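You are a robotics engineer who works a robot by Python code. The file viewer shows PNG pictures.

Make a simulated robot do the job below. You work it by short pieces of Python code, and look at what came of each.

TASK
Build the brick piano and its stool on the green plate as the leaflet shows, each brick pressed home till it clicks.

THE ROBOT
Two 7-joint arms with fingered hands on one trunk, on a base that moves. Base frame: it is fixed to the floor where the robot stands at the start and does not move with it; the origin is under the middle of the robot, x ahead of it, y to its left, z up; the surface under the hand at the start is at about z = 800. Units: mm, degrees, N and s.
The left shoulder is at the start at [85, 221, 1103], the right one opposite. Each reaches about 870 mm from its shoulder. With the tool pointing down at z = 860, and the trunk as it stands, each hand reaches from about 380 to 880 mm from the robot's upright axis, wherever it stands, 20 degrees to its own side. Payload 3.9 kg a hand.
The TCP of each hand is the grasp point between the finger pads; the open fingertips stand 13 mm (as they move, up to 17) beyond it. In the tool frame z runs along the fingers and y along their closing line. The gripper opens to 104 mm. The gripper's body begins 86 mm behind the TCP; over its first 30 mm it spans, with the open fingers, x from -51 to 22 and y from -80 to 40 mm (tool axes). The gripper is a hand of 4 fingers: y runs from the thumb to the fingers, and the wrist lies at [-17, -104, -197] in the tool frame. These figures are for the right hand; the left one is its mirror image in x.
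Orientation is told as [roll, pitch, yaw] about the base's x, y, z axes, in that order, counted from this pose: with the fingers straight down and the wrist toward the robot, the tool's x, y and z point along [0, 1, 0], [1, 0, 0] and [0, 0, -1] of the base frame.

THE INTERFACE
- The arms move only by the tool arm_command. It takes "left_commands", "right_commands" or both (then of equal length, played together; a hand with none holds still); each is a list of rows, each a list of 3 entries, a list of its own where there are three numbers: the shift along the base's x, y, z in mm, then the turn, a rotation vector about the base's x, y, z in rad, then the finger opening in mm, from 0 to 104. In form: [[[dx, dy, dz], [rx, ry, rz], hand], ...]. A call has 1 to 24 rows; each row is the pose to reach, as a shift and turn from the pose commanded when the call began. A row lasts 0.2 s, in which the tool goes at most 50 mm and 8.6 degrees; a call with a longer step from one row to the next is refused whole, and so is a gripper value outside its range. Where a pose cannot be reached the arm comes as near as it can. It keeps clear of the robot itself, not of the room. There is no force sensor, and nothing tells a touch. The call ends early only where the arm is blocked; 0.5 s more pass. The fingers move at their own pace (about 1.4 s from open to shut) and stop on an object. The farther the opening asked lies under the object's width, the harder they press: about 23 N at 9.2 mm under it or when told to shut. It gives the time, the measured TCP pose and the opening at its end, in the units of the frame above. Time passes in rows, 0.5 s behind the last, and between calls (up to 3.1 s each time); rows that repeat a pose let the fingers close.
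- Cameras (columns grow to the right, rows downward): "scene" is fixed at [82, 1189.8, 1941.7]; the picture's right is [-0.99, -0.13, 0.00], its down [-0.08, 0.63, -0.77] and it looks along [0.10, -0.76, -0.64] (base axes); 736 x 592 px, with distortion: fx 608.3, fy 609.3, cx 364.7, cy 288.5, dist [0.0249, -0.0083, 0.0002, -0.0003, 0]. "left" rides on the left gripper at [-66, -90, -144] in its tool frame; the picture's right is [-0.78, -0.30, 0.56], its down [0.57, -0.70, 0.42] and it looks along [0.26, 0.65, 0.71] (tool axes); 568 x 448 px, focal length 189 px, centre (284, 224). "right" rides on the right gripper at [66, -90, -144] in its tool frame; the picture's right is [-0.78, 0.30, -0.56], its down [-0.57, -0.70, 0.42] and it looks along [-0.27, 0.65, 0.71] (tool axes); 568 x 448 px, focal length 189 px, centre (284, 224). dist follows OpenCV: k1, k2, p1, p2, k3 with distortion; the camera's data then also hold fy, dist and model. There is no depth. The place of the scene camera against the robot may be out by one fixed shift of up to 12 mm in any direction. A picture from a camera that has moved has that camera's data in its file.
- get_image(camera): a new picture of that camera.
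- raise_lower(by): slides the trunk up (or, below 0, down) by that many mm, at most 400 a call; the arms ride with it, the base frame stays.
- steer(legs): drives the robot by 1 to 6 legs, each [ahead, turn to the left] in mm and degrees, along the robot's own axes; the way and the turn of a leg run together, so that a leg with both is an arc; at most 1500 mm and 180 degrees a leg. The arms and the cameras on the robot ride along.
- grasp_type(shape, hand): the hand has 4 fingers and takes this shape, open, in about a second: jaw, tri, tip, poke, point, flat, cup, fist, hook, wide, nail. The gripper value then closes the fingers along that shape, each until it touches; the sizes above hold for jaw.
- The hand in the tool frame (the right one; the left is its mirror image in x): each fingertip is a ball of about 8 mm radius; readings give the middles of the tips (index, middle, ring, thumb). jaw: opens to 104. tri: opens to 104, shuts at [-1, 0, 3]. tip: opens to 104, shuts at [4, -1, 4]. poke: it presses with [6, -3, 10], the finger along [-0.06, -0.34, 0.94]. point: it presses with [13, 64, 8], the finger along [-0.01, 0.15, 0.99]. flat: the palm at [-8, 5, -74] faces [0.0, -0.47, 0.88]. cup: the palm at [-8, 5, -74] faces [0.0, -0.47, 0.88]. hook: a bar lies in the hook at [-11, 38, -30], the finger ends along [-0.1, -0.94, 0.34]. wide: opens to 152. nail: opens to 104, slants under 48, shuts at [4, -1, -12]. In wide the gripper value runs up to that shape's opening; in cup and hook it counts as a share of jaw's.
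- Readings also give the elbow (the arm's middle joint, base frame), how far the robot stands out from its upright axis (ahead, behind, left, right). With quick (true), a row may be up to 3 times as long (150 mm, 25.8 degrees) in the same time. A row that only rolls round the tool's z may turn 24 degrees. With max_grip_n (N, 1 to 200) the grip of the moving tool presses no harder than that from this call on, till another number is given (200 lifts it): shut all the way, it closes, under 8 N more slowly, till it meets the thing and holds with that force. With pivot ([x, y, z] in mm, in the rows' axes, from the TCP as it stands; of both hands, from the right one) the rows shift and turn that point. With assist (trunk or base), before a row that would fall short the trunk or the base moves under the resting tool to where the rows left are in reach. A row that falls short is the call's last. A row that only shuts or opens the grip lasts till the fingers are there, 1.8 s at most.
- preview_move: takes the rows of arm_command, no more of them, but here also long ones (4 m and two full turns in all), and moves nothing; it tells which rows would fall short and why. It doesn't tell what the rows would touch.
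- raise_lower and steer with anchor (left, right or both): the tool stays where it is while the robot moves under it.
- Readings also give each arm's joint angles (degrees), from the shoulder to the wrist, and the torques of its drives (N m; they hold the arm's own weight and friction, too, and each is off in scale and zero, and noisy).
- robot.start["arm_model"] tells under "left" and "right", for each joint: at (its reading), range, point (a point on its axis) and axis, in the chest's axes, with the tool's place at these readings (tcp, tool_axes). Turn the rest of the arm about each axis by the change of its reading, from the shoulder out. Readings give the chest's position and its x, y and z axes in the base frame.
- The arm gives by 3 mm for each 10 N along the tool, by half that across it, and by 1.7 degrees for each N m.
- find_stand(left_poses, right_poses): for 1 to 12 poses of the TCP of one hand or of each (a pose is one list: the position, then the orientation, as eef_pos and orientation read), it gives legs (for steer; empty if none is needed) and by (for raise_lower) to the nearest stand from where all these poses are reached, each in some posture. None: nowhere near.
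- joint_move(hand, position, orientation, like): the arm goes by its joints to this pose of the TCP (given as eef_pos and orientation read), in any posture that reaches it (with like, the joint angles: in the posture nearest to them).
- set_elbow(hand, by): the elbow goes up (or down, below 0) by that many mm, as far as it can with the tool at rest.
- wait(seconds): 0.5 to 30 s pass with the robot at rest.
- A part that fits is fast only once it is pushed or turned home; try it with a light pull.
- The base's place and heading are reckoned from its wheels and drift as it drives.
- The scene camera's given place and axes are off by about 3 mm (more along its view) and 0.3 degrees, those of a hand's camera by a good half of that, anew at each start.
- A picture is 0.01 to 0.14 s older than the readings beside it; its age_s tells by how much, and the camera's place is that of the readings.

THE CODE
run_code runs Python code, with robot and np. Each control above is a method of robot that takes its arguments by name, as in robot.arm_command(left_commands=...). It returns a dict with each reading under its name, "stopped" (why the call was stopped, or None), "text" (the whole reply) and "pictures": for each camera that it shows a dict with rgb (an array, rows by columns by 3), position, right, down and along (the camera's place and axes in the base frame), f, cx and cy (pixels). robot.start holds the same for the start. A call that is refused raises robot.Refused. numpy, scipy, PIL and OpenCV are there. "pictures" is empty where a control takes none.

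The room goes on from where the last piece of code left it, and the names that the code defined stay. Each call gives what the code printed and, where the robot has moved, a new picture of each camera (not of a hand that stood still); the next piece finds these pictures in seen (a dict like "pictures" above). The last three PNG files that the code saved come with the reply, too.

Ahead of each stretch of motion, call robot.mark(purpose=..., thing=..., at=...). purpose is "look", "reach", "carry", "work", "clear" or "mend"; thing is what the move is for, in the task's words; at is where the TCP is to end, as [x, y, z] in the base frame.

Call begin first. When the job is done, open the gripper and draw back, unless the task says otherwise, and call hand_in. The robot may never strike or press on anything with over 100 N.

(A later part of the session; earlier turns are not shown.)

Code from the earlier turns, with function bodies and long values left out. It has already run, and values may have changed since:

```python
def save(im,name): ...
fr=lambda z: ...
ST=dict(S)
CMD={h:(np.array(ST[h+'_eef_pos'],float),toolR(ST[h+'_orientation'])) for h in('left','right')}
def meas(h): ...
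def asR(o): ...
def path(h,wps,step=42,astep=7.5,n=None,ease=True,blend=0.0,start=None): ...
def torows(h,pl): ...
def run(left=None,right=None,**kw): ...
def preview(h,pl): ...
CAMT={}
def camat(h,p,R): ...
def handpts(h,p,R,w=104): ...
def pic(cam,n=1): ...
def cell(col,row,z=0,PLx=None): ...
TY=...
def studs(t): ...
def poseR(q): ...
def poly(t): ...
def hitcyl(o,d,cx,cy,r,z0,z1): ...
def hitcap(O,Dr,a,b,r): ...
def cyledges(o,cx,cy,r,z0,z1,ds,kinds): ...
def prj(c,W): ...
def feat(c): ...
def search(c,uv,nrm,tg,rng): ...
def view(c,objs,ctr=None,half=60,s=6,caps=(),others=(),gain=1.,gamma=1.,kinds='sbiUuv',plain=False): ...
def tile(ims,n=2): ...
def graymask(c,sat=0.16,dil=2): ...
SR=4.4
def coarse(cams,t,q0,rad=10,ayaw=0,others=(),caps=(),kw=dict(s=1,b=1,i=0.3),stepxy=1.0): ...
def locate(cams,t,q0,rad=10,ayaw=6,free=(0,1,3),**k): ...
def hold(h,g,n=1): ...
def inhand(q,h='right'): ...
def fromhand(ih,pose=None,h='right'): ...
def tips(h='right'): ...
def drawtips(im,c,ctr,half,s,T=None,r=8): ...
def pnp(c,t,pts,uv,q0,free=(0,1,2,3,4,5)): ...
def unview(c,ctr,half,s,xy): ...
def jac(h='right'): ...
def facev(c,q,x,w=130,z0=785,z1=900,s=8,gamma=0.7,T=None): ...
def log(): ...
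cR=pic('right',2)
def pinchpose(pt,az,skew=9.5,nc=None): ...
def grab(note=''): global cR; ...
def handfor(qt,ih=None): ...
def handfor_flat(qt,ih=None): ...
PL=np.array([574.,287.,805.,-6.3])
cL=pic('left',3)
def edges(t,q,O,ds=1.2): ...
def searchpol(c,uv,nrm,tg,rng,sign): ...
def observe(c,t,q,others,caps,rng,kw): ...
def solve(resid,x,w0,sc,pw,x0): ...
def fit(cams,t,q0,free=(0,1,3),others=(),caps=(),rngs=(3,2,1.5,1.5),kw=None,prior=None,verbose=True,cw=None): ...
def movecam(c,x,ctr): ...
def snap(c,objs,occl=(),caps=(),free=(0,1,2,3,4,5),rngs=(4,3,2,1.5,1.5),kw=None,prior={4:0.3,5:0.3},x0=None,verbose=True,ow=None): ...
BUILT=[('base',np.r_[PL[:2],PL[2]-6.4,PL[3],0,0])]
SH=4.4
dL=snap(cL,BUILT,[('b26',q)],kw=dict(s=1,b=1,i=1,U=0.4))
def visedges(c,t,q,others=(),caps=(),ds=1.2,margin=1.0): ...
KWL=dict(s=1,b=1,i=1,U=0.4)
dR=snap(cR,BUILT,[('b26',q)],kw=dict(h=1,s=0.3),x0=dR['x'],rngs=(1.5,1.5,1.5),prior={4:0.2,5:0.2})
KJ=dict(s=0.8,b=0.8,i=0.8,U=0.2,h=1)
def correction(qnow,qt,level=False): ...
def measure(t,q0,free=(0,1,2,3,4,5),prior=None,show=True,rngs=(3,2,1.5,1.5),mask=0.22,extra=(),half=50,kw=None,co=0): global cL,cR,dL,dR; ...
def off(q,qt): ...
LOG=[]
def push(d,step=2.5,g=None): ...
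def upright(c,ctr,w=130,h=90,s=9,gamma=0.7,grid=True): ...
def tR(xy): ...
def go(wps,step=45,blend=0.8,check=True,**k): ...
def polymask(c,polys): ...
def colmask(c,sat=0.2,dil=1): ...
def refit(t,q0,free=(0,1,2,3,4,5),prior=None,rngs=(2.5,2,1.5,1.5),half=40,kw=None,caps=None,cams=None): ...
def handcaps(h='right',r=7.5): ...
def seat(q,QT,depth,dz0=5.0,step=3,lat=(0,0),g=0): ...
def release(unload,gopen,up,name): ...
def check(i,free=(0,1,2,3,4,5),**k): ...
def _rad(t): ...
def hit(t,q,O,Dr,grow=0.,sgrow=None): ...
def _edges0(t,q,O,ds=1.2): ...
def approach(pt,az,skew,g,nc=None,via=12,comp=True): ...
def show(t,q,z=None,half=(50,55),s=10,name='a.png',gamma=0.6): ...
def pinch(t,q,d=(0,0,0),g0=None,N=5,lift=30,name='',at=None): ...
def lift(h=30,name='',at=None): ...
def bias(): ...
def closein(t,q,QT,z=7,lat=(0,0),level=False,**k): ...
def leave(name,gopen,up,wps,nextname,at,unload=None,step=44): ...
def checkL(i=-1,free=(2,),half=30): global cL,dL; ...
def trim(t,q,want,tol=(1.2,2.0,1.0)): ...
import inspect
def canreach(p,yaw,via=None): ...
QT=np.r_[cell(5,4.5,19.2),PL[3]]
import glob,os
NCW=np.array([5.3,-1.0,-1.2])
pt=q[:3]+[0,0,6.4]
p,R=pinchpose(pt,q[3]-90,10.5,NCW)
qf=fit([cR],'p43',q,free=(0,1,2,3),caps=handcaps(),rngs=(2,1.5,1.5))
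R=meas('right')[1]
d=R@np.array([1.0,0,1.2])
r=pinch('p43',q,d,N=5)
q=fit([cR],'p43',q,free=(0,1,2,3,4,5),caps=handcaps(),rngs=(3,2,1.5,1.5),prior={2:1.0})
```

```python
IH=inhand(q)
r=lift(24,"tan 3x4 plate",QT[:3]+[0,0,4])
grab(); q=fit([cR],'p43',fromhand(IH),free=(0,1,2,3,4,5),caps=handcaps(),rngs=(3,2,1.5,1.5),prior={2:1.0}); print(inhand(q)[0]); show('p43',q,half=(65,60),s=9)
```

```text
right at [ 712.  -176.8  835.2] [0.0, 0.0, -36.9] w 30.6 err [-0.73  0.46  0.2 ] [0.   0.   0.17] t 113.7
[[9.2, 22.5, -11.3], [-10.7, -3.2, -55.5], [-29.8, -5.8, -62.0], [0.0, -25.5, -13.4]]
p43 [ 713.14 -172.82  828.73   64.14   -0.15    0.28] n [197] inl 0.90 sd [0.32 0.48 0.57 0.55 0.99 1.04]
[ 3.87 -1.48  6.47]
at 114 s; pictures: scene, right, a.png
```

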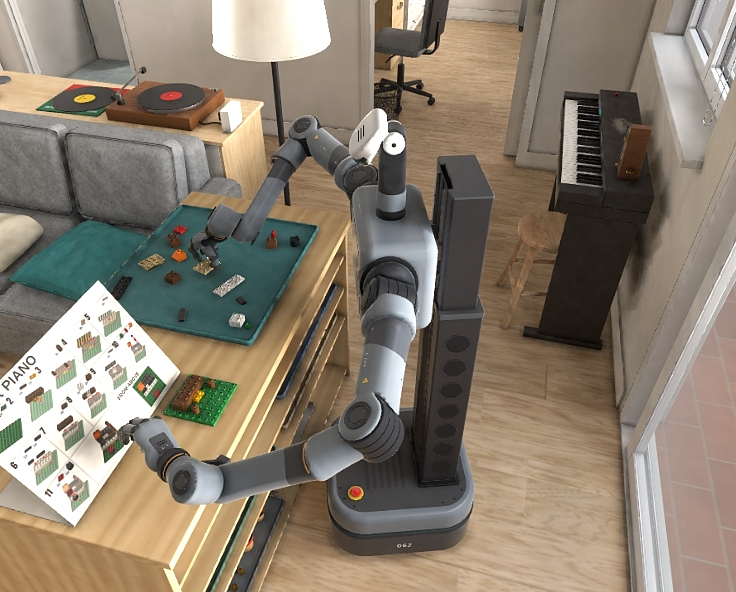

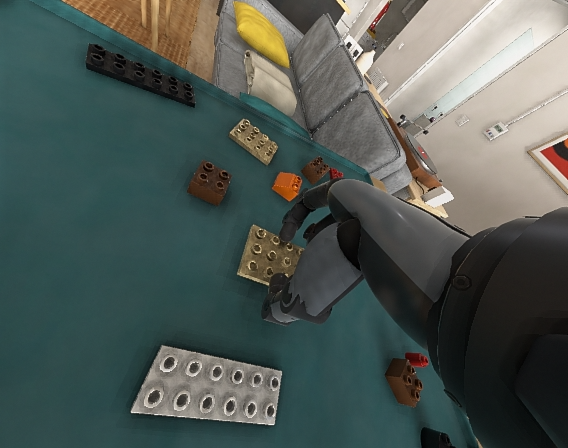

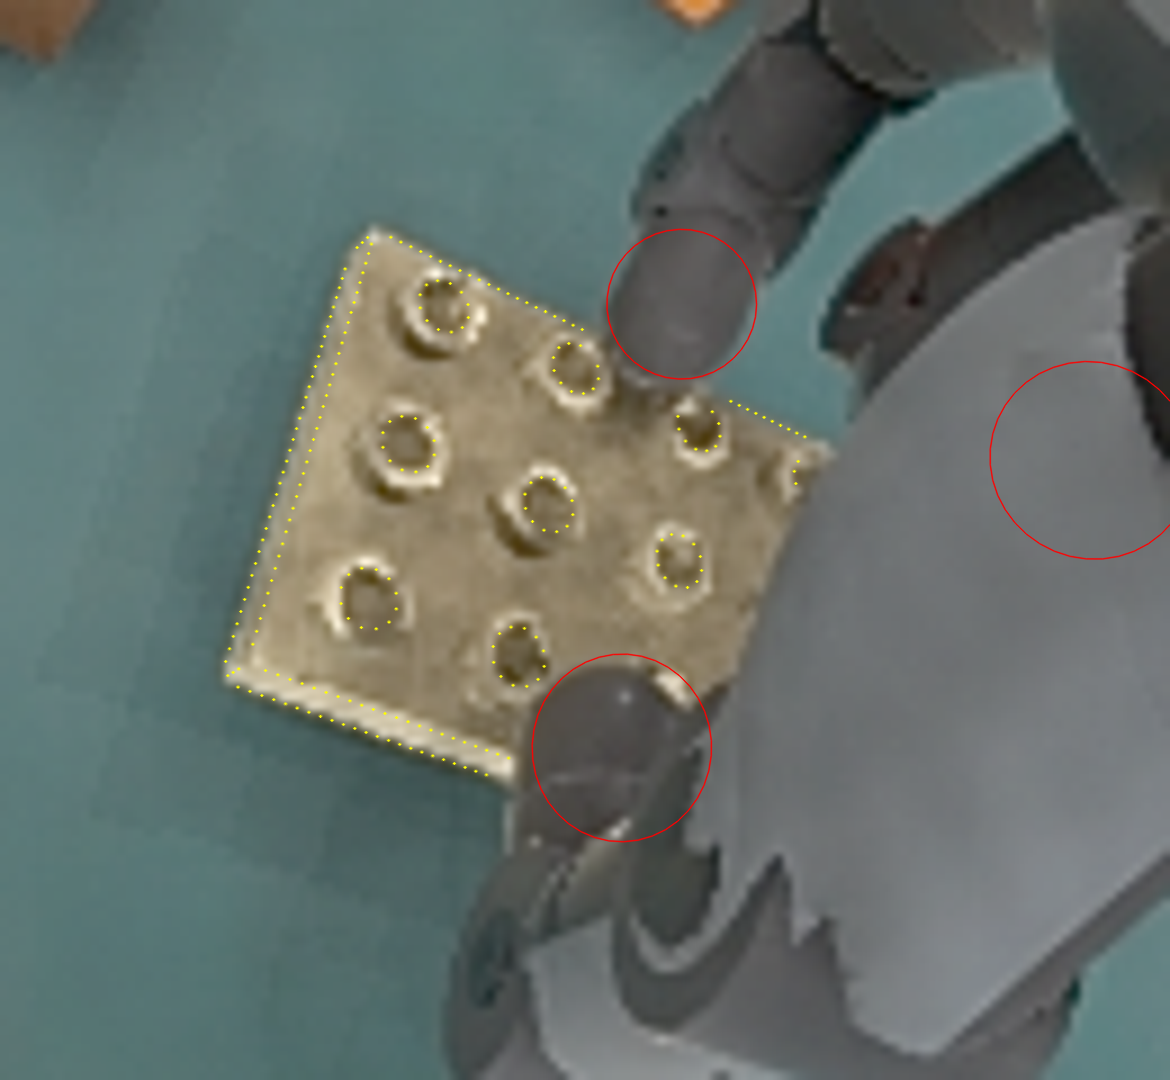

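```python
print(CAMT)
def inhand(q,h='right',c=None):
    p,R=meas(h); c=cR if c is None else c
    if c is not None and np.linalg.norm(c['position']-R@CAMOFF-p)<4: p=c['position']-R@CAMOFF
    return R.T@(np.array(q[:3])-p), R.T@poseR(q)
CAMOFF=np.array([66.,-90,-144])
p,R=meas('right'); print(R.T@(cR['position']-p))
IH=inhand(q); print(IH[0])
QT=np.r_[cell(5,4.5,19.2),PL[3]+180]
p,R=handfor_flat(QT); p=p+[0,0,14]+bias(); print(p,bias())
r=go([((700,-150,862),-28,0),((610,110,872),40,0),(p+[0,-15,18],R,0),(p,R,0)],step=40)
grab(); q=fromhand(IH); q[:3]-=bias()
q=measure('p43',q,half=50); off(q,QT)
```

```text
{'left': (array([ -65.4 ,  -90.99, -143.84]), array([[-0.77, -0.3 ,  0.56],
       [ 0.58, -0.7 ,  0.42],
       [ 0.26,  0.65,  0.71]])), 'right': (array([  66.24,  -88.98, -143.04]), array([[-0.78,  0.29, -0.56],
       [-0.57, -0.7 ,  0.43],
       [-0.27,  0.65,  0.71]]))}
[  65.15  -90.43 -142.5 ]
[ 4.72 -1.05  4.97]
[595.8  261.6  843.68] [3.72 0.61 0.51]
right at [594.5 261.5 843. ] [0.2, -0.3, 72.7] w 30.6 err [-1.3  -0.1  -0.68] [0.35 0.1  0.04] t 118.1
[[9.2, 22.5, -11.3], [-10.7, -3.2, -55.5], [-29.8, -5.8, -62.0], [0.0, -25.5, -13.4]] [86.3, 33.9, -92.2, 102.4, 63.4, -38.2, 39.3]
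snap [-2.59 -0.28 -3.45  1.76  0.   -0.03] n 584 inl 0.51 sd [0.16 0.35 0.52 0.17 0.13 0.13]
snap [-4.84 -3.31 -0.32  1.43 -0.33  0.13] n 758 inl 0.58 sd [0.19 0.36 0.17 0.13 0.1  0.1 ]
p43 [585.19 259.52 837.78 175.52  -0.24   0.09] n [185, 168] inl 0.65 sd [0.17 0.26 0.24 0.47 0.57 0.47]
OFF rows 1.87 cols(left+) 2.08 z 13.58 yaw 1.82 tilt -0.2 0.1
at 118 s; pictures: scene, right, a.png
```

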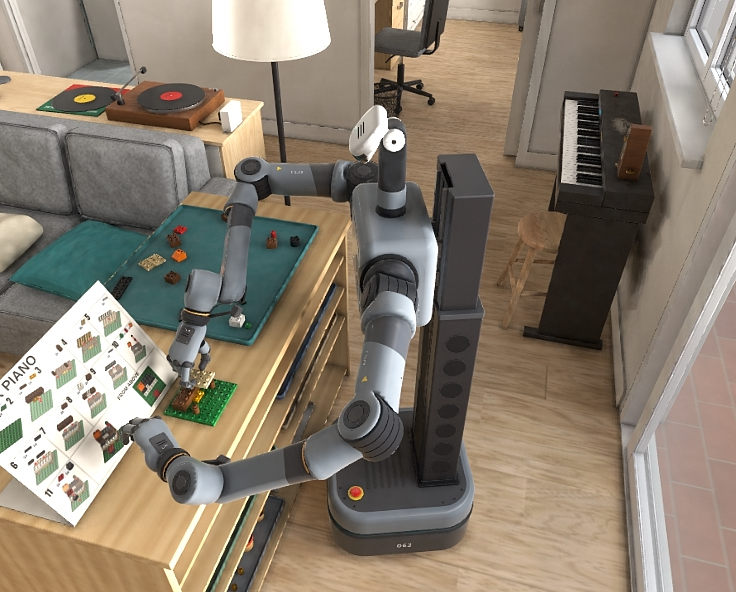

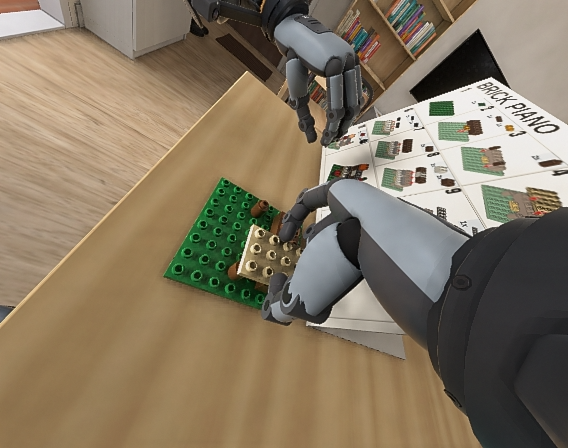

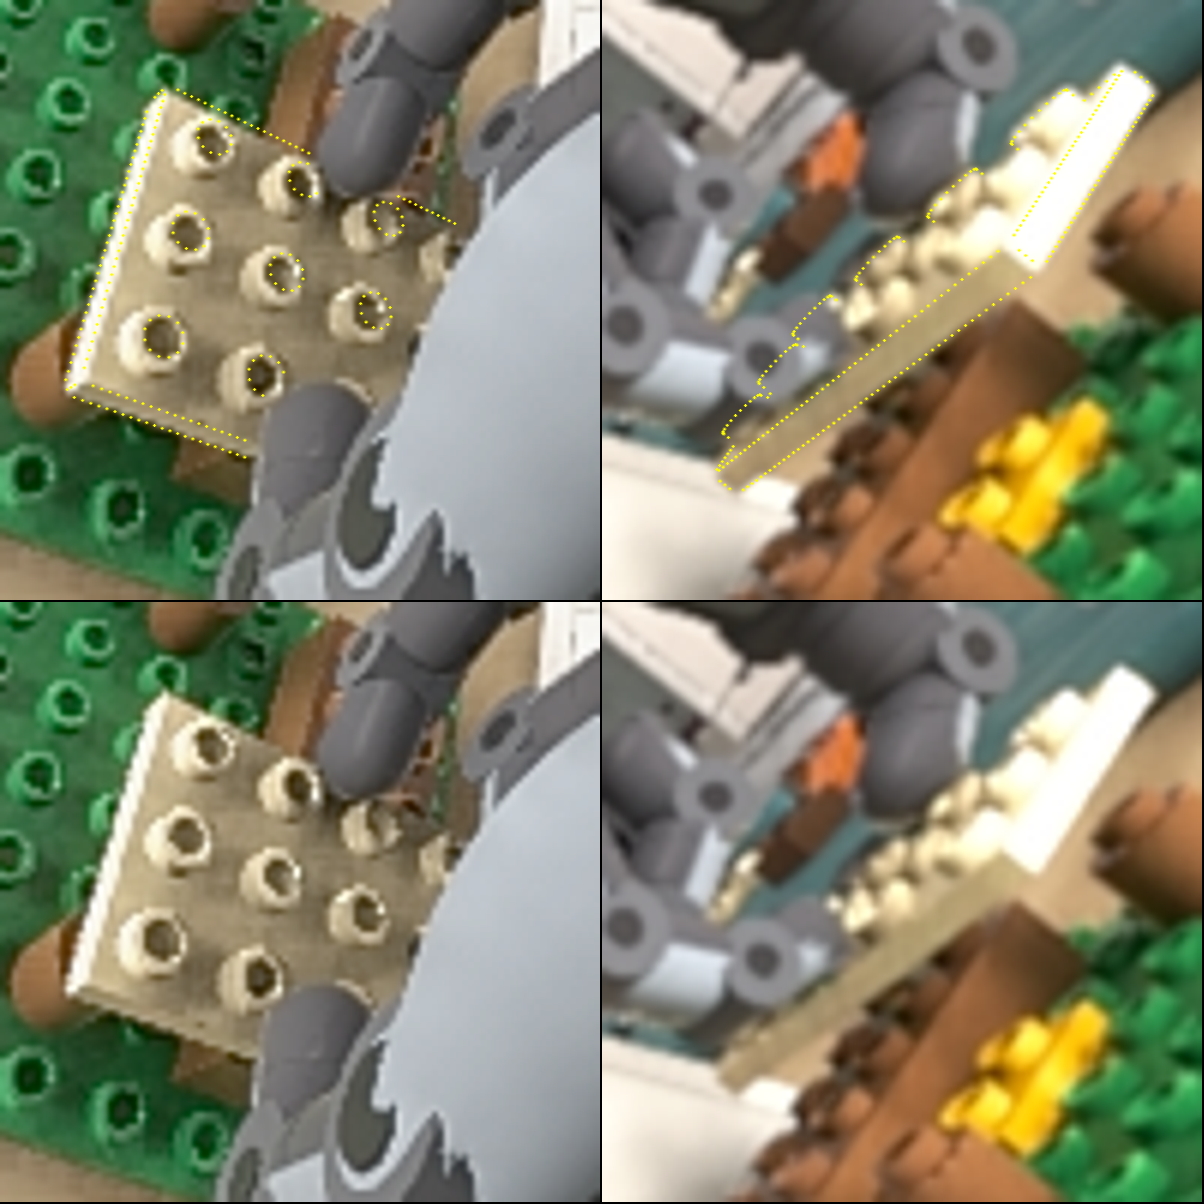

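```python
qh=q.copy()
for it in range(3):
    dR=snap(cR,BUILT,[('p43',qh)],kw=dict(h=1,s=0.3),x0=dR['x'],rngs=(4,3,2,1.5,1.5),prior={4:0.2,5:0.2})
    dL=snap(cL,BUILT,[('p43',qh)],caps=handcaps(),kw=KWL,x0=dL['x'],rngs=(4,3,2,1.5,1.5),prior={4:0.2,5:0.2})
save(tile([view(dR,BUILT,ctr=cell(3.5,3.5,0),half=80,s=6,gamma=0.7,kinds='sbih',others=[('p43',qh)]),view(dL,BUILT,ctr=cell(3.5,3.5,0),half=80,s=6,kinds='sbiU',gamma=0.9,others=[('p43',qh)])]),'a.png')
```

```text
snap [-3.09 -3.28  0.71  2.34  0.   -0.04] n 647 inl 0.86 sd [0.11 0.22 0.38 0.12 0.12 0.13]
snap [-4.55 -5.27 -0.64  2.1  -0.24  0.1 ] n 843 inl 0.77 sd [0.2  0.34 0.18 0.09 0.08 0.09]
snap [-3.08 -3.29  0.73  2.34 -0.   -0.05] n 646 inl 0.87 sd [0.11 0.22 0.38 0.12 0.12 0.13]
snap [-4.56 -5.19 -0.62  2.13 -0.19  0.08] n 842 inl 0.77 sd [0.2  0.34 0.18 0.09 0.08 0.09]
snap [-3.09 -3.29  0.74  2.34 -0.   -0.07] n 645 inl 0.87 sd [0.11 0.22 0.38 0.12 0.12 0.13]
snap [-4.55 -5.17 -0.62  2.14 -0.17  0.07] n 845 inl 0.77 sd [0.2  0.34 0.18 0.09 0.08 0.09]
at 118 s; pictures: a.png
```

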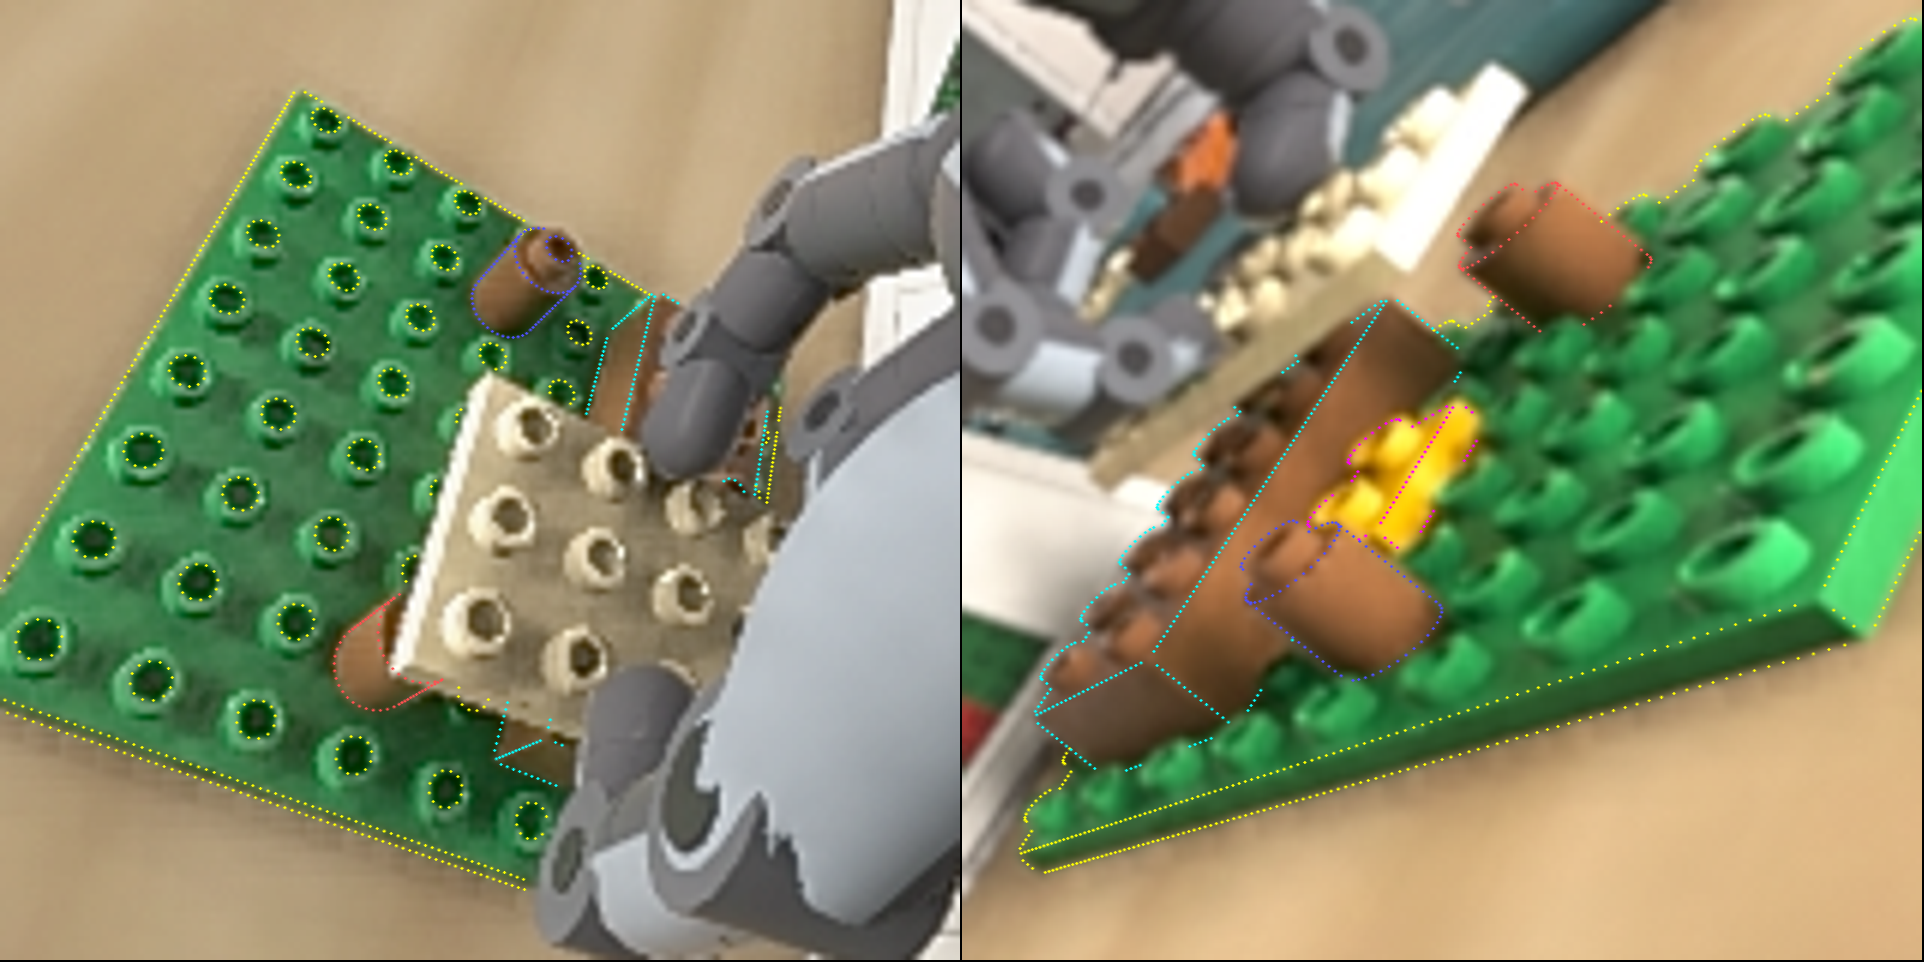

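```python
def rebase():
    """move the nominal model to where the right camera sees the plate"""
    global PL,QT,dR,dL
    x=np.array(dR['x']); ctr=cell(3.5,4.5,0); Rm=poseR(np.array([0,0,0,x[3],0,0])); s=np.array([x[0],x[1],0])
    def T(q):
        q=np.array(q,float); q[:3]=ctr+Rm.T@(q[:3]-ctr-s); q[3]-=x[3]; return q
    for i,(t,qq) in enumerate(BUILT): BUILT[i]=(t,T(qq))
    PL=T(PL); QT=T(QT)
    for d in (dR,dL):
        y=np.array(d['x']); y[:3]=Rm.T@(y[:3]-s); y[3]-=x[3]; d['x']=y
    print('PL',PL); return T
T=rebase()
grab(); q=fit([cR],'p43',fromhand(IH),free=(0,1,2,3,4,5),caps=handcaps(),rngs=(3,2,1.5,1.5),prior={2:1.0})
q=measure('p43',q,half=50); off(q,QT)
```

```text
PL [577.3  290.81 805.    -8.64]
p43 [587.92 260.87 837.61 173.82   0.22  -0.37] n [199] inl 0.91 sd [0.43 0.41 0.59 0.52 0.96 1.08]
snap [-0.01  0.01  0.73  0.01 -0.   -0.02] n 644 inl 0.86 sd [0.12 0.22 0.38 0.12 0.12 0.13]
snap [-1.51 -1.81 -0.66 -0.18 -0.14  0.06] n 845 inl 0.77 sd [0.17 0.3  0.16 0.09 0.08 0.09]
p43 [588.53 261.53 837.38 173.79  -0.58   0.14] n [193, 167] inl 0.86 sd [0.16 0.22 0.23 0.38 0.54 0.45]
OFF rows 0.50 cols(left+) 3.26 z 13.18 yaw 2.42 tilt -0.6 0.1
at 118 s; pictures: a.png
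```

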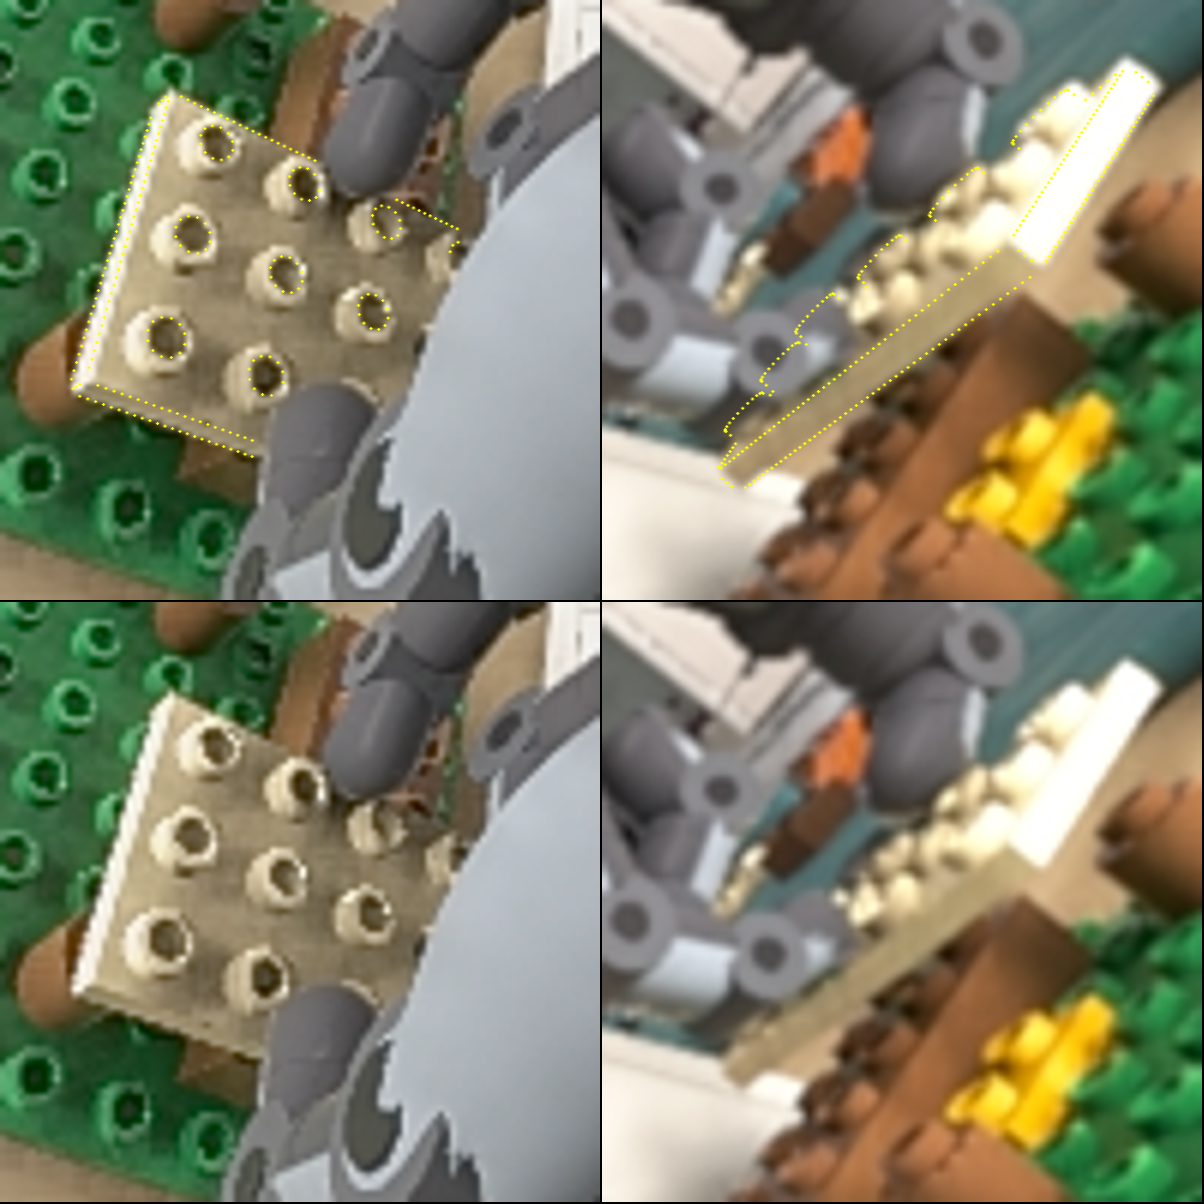

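```python
def snapboth(occl):
    global dR,dL
    x0=np.r_[dR['x'][:4],0,0]
    for it in range(4):
        dR=snap(cR,BUILT,occl,kw=dict(h=1,s=0.3),x0=x0,rngs=(4,3,2,1.5,1.5),prior={4:0.2,5:0.2},caps=handcaps(),verbose=False)
        ch=np.abs(dR['x']-x0)[[0,1,3]].max(); x0=np.r_[dR['x'][:4],0,0]
        if ch<0.8: break
    x0=dL['x']
    for it in range(4):
        dL=snap(cL,BUILT,occl,caps=handcaps(),kw=KWL,x0=x0,rngs=(3,2,1.5,1.5),prior={4:0.2,5:0.2},verbose=False)
        ch=np.abs(dL['x']-x0)[[0,1,3]].max(); x0=np.r_[dL['x'][:4],0,0]
        if ch<0.5: break
    dR=snap(cR,BUILT,occl,kw=dict(h=1,s=0.3),x0=dR['x'],rngs=(1.5,),prior={4:0.2,5:0.2},caps=handcaps())
    dL=snap(cL,BUILT,occl,caps=handcaps(),kw=KWL,x0=dL['x'],rngs=(1.5,),prior={4:0.2,5:0.2})
def measure(t,q0,free=(0,1,2,3,4,5),prior=None,show=True,rngs=(3,2,1.5,1.5),mask=0.22,extra=(),half=50,kw=None,co=0):
    global cR,cL
    cR=pic('right',2); cR['mask']=graymask(cR,mask) if mask else None
    q0=np.r_[q0,0,0][:6]; cL=pic('left',3)
    snapboth([(t,q0)])
    if co: q0=coarse([dR,dL],t,q0,co,0,others=BUILT,caps=handcaps())
    q=fit([dR,dL],t,q0,free=free,caps=handcaps(),kw=kw or KJ,others=BUILT,prior=prior,rngs=rngs)
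    if show:
        s=int(300/half)
        a=[view(dR,[(t,q)],half=half,s=s,gamma=0.7,kinds='sbih',others=BUILT),view(dL,[(t,q)],half=half,s=s,kinds='sbiU',others=BUILT,gamma=0.9)]
        b=[view(dR,[],ctr=q[:3]+[0,0,TY[t][3]/2],half=half,s=s,gamma=0.7),view(dL,[],ctr=q[:3]+[0,0,TY[t][3]/2],half=half,s=s,gamma=0.9)]
        save(tile(a+b),'a.png')
    return q
q,d=closein('p43',q,QT,z=6.5)
```

```text
right at [597.4 264.1 836.3] [-0.1, -0.4, 70.3] w 30.6 err [ 0.62 -0.4  -0.7 ] [ 0.34 -0.23  0.06] t 119.1
snap [ 0.75 -2.24  1.09 -0.07  0.01 -0.01] n 644 inl 0.87 sd [0.11 0.2  0.35 0.11 0.12 0.13]
snap [-1.44 -1.76 -0.66 -0.15 -0.1   0.04] n 779 inl 0.79 sd [0.19 0.35 0.18 0.09 0.09 0.09]
p43 [592.09 265.02 830.79 171.47  -0.84   0.43] n [185, 165] inl 0.85 sd [0.17 0.23 0.24 0.4  0.55 0.46]
OFF rows -2.49 cols(left+) -0.72 z 6.59 yaw 0.11 tilt -0.8 0.4
at 119 s; pictures: scene, right, a.png
```

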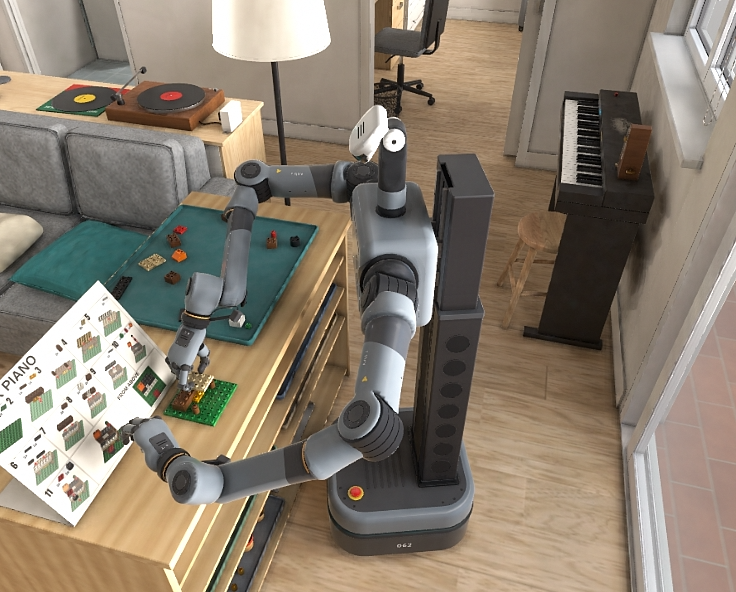

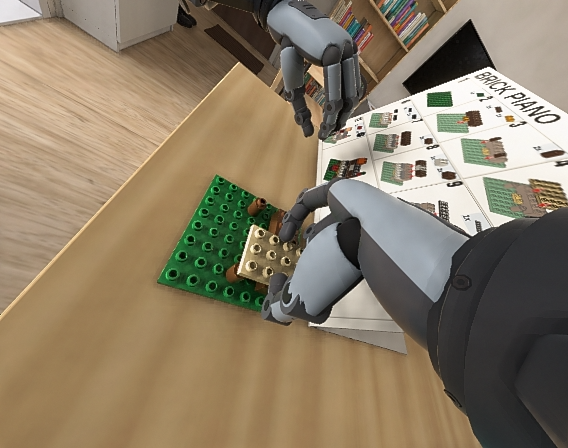

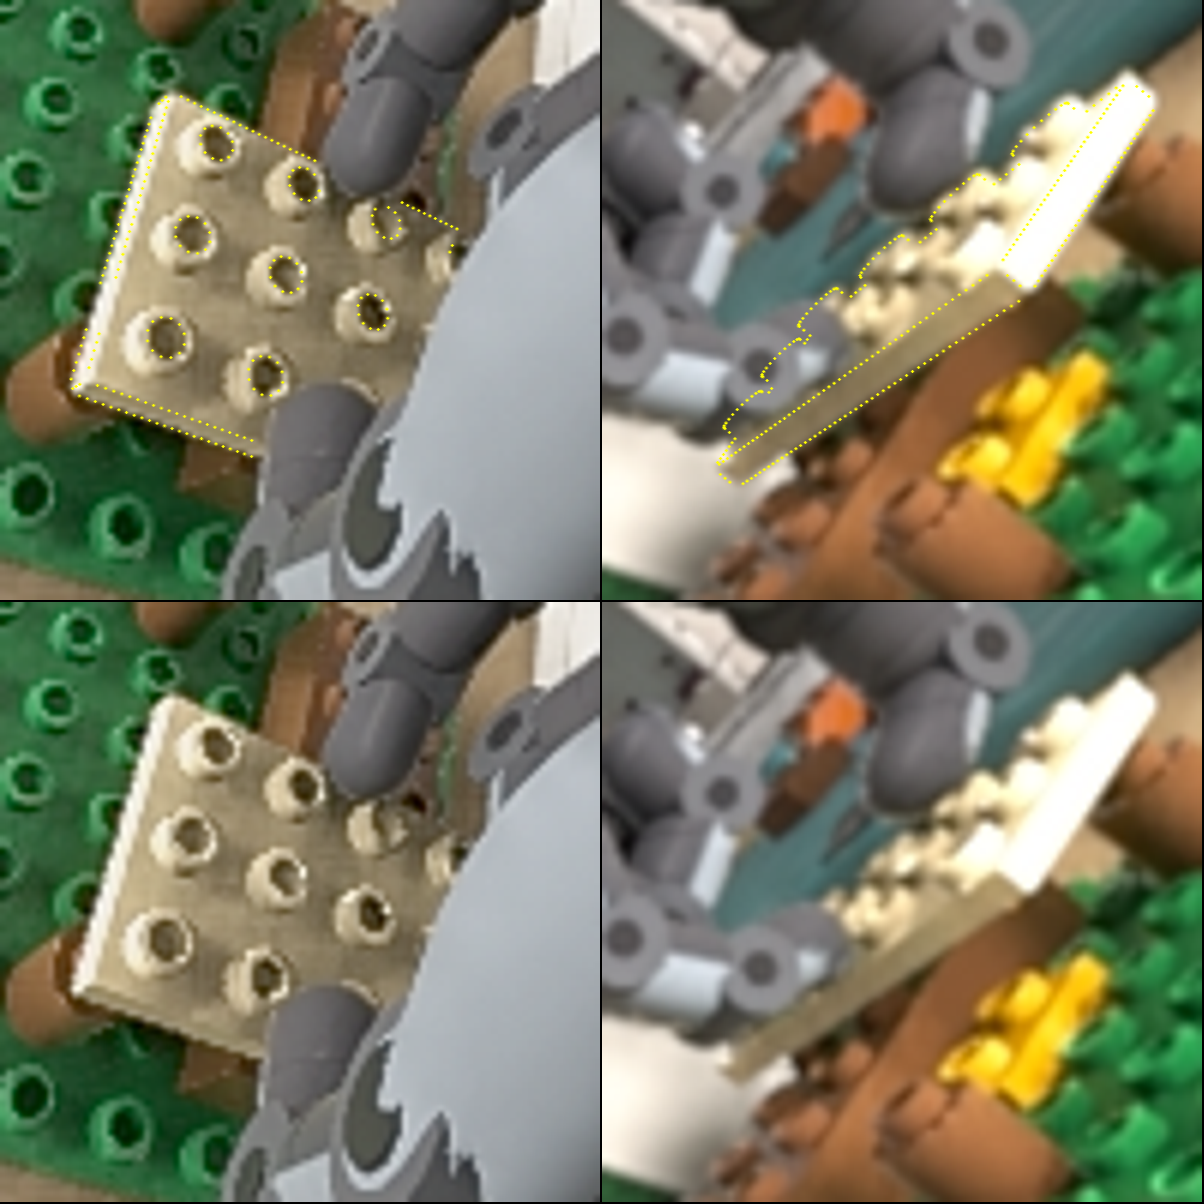

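```python
def armerr():
    p,R=meas('right'); pc=cR['position']-R@CAMOFF
    return 0.5*(p+pc)-CMD['right'][0]
CAMOFF=np.array([65.8,-89.8,-143.3])
print(armerr())
q,d=closein('p43',q,QT,z=5.2,lat=(-0.2,0)); print(armerr())
```

```text
[ 0.06  0.56 -0.73]
right at [595.1 264.6 836.1] [-0.1, -0.4, 70.3] w 30.6 err [0.69 0.48 0.49] [ 0.34 -0.23  0.17] t 119.6
snap [ 0.02 -1.36  0.26 -0.15 -0.05 -0.02] n 619 inl 0.86 sd [0.12 0.21 0.36 0.11 0.12 0.13]
snap [-1.51 -1.63 -0.61 -0.14 -0.1   0.05] n 760 inl 0.78 sd [0.19 0.36 0.19 0.09 0.09 0.09]
p43 [589.01 264.83 829.62 171.53  -0.74   0.21] n [195, 170] inl 0.88 sd [0.17 0.21 0.22 0.37 0.52 0.42]
OFF rows 0.53 cols(left+) -0.08 z 5.42 yaw 0.16 tilt -0.7 0.2
[0.14 0.49 0.21]
at 120 s; pictures: scene, right, a.png
```

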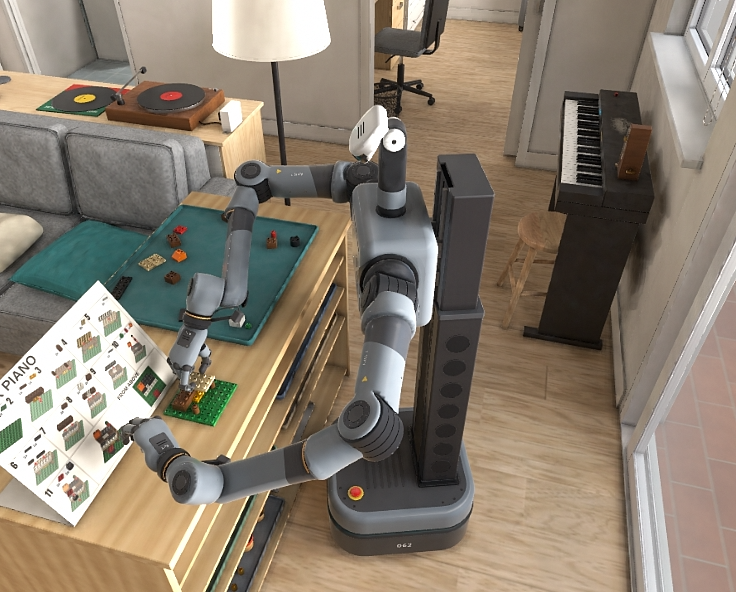

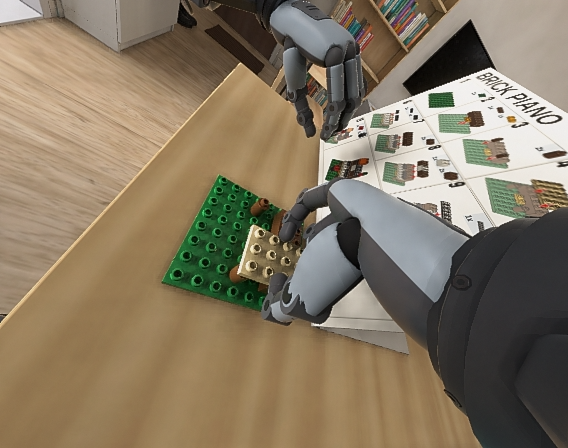

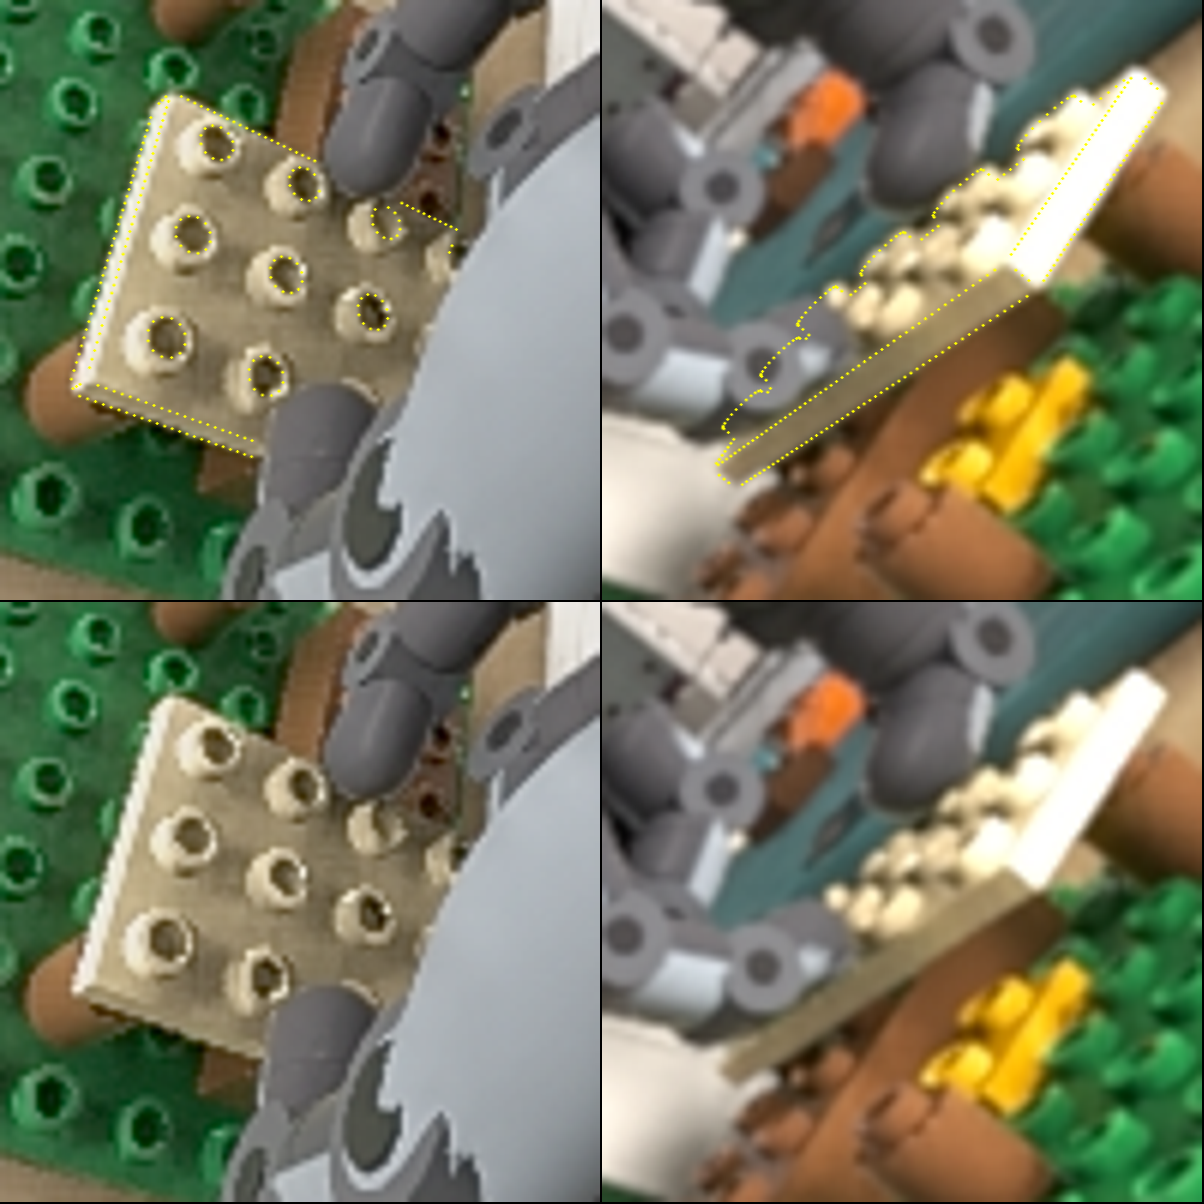

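```python
robot.mark(purpose="work",thing="tan 3x4 plate",at=(meas('right')[0]-[0,0,6]).round().tolist())
r=seat(q,QT,16.5,dz0=4.2,step=3,lat=(0.1,0))
q=measure('p43',np.r_[QT,0,0]); off(q,QT)
```

```text
right at [594.3 263.2 826.5] [0.1, -0.3, 69.9] w 34.2 err [-0.52 -0.76 12.81] [ 0.32 -0.01 -0.07] t 121.6
[[8.7, 22.9, -12.1], [-10.7, -3.2, -55.5], [-29.8, -5.8, -62.0], [0.2, -25.8, -14.5]] [7.26, 0.39, -1.1, 0.22, 0.76, -0.85, -0.29]
snap [-0.62 -1.11  0.47  0.08 -0.02  0.01] n 613 inl 0.85 sd [0.12 0.22 0.35 0.11 0.12 0.13]
snap [-5.18  2.18  3.2   0.26  0.1  -0.03] n 615 inl 0.72 sd [0.31 0.45 0.27 0.15 0.1  0.1 ]
p43 [589.98 265.19 824.24 171.57  -0.68   1.02] n [195, 126] inl 0.70 sd [0.2  0.31 0.42 0.47 0.68 0.76]
OFF rows -0.38 cols(left+) -0.57 z 0.04 yaw 0.20 tilt -0.7 1.0
at 122 s; pictures: scene, right, a.png
```

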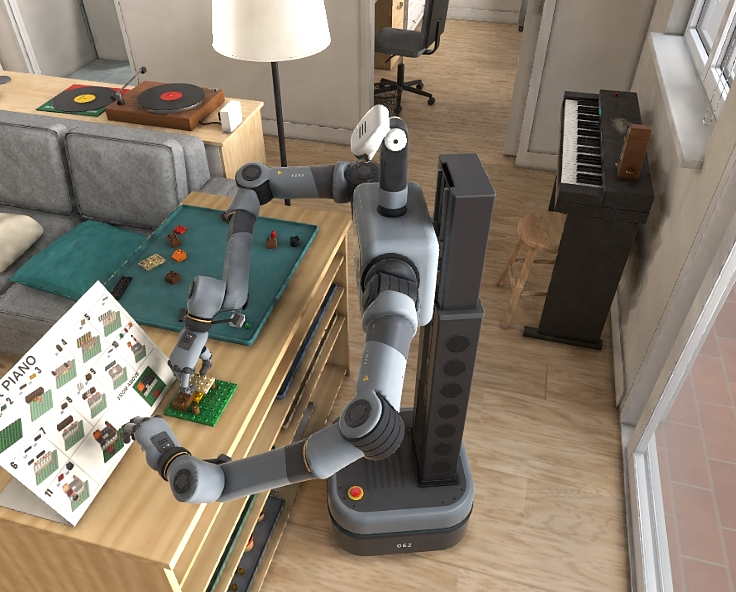

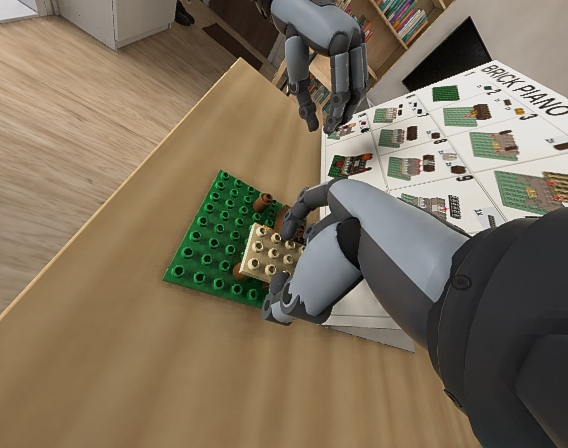

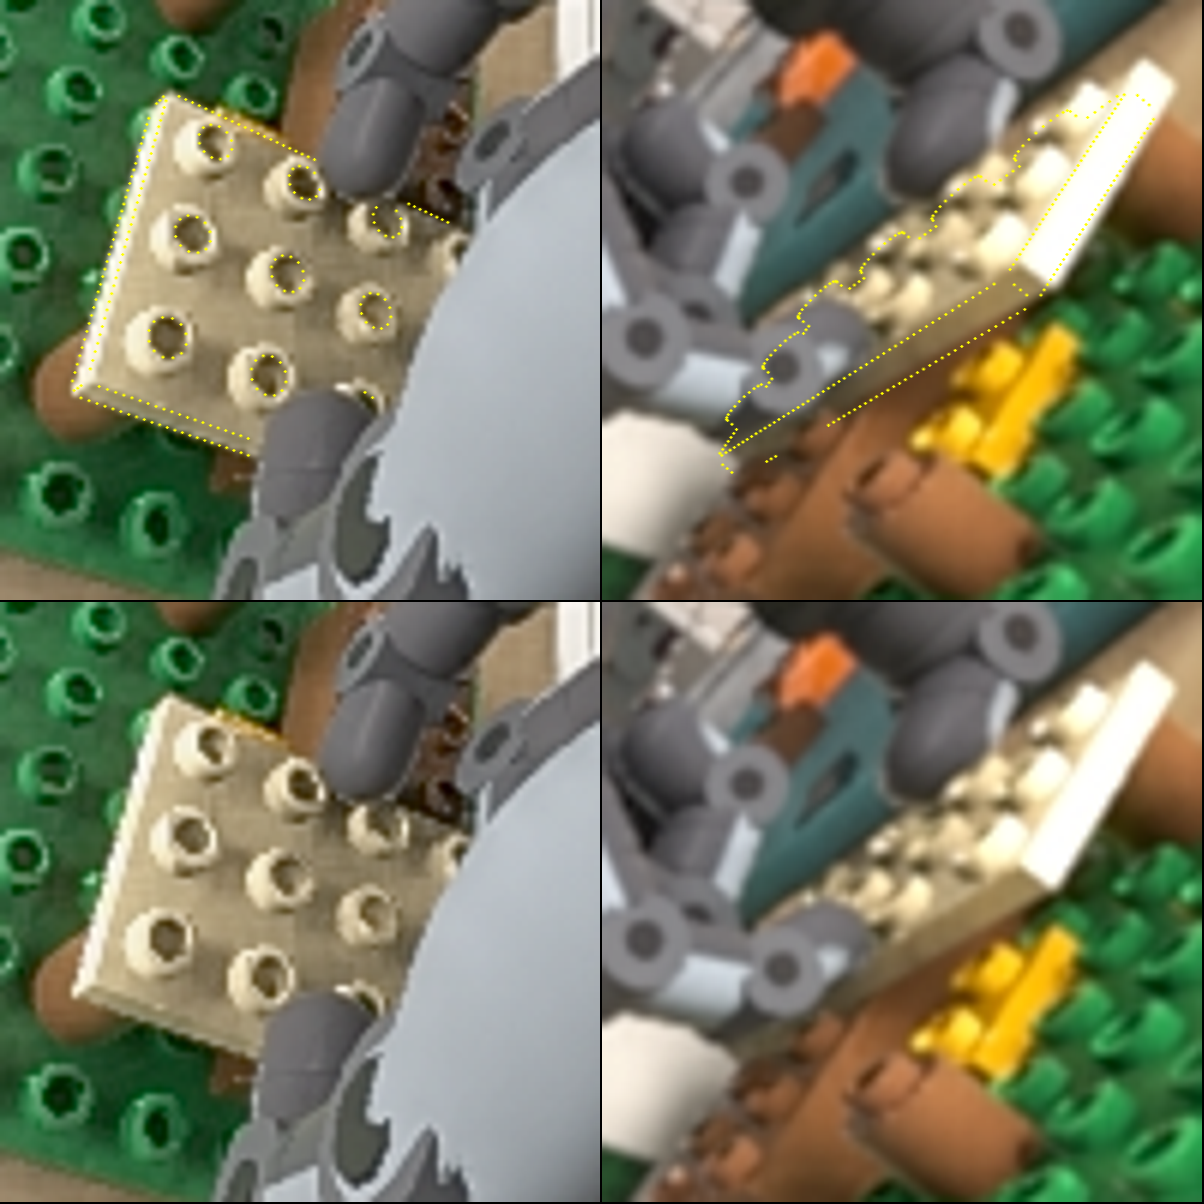

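```python
qq=np.r_[QT,0,0]
best=None
for x0 in ([-1.5,-1.7,-0.6,-0.14,-0.1,0.05],[-3,-1.7,1,-0.14,-0.1,0.05],[0,-1.7,-2,-0.14,-0.1,0.05],[-3,0,-2,-0.14,-0.1,0.05]):
    d_=snap(cL,BUILT,[('p43',qq)],caps=handcaps(),kw=KWL,x0=x0,rngs=(4,3,2,1.5,1.5),prior={4:0.2,5:0.2})
    if best is None: best=d_
save(tile([view(best,BUILT+[('p43',qq)],ctr=cell(3.5,3.5,0),half=80,s=6,kinds='sbiU',gamma=0.9),view(dL,BUILT+[('p43',qq)],ctr=cell(3.5,3.5,0),half=80,s=6,kinds='sbiU',gamma=0.9)]),'a.png')
print(cL['position'],meas('left')[0],ST['time'])
```

```text
snap [-0.31 -1.71  0.96  0.26 -0.08 -0.01] n 717 inl 0.78 sd [0.22 0.37 0.21 0.1  0.09 0.1 ]
snap [-0.35 -1.69  1.    0.24 -0.09 -0.01] n 718 inl 0.77 sd [0.21 0.37 0.21 0.1  0.09 0.1 ]
snap [-0.33 -1.69  0.98  0.25 -0.09 -0.01] n 717 inl 0.77 sd [0.21 0.37 0.21 0.1  0.09 0.1 ]
snap [-0.77 -2.26 -5.19  0.22 -0.04 -0.04] n 577 inl 0.63 sd [0.3  0.49 0.27 0.14 0.1  0.11]
[455.6 504.8 894.9] [633.3 465.8 871.3] 121.6
at 122 s; pictures: a.png
```

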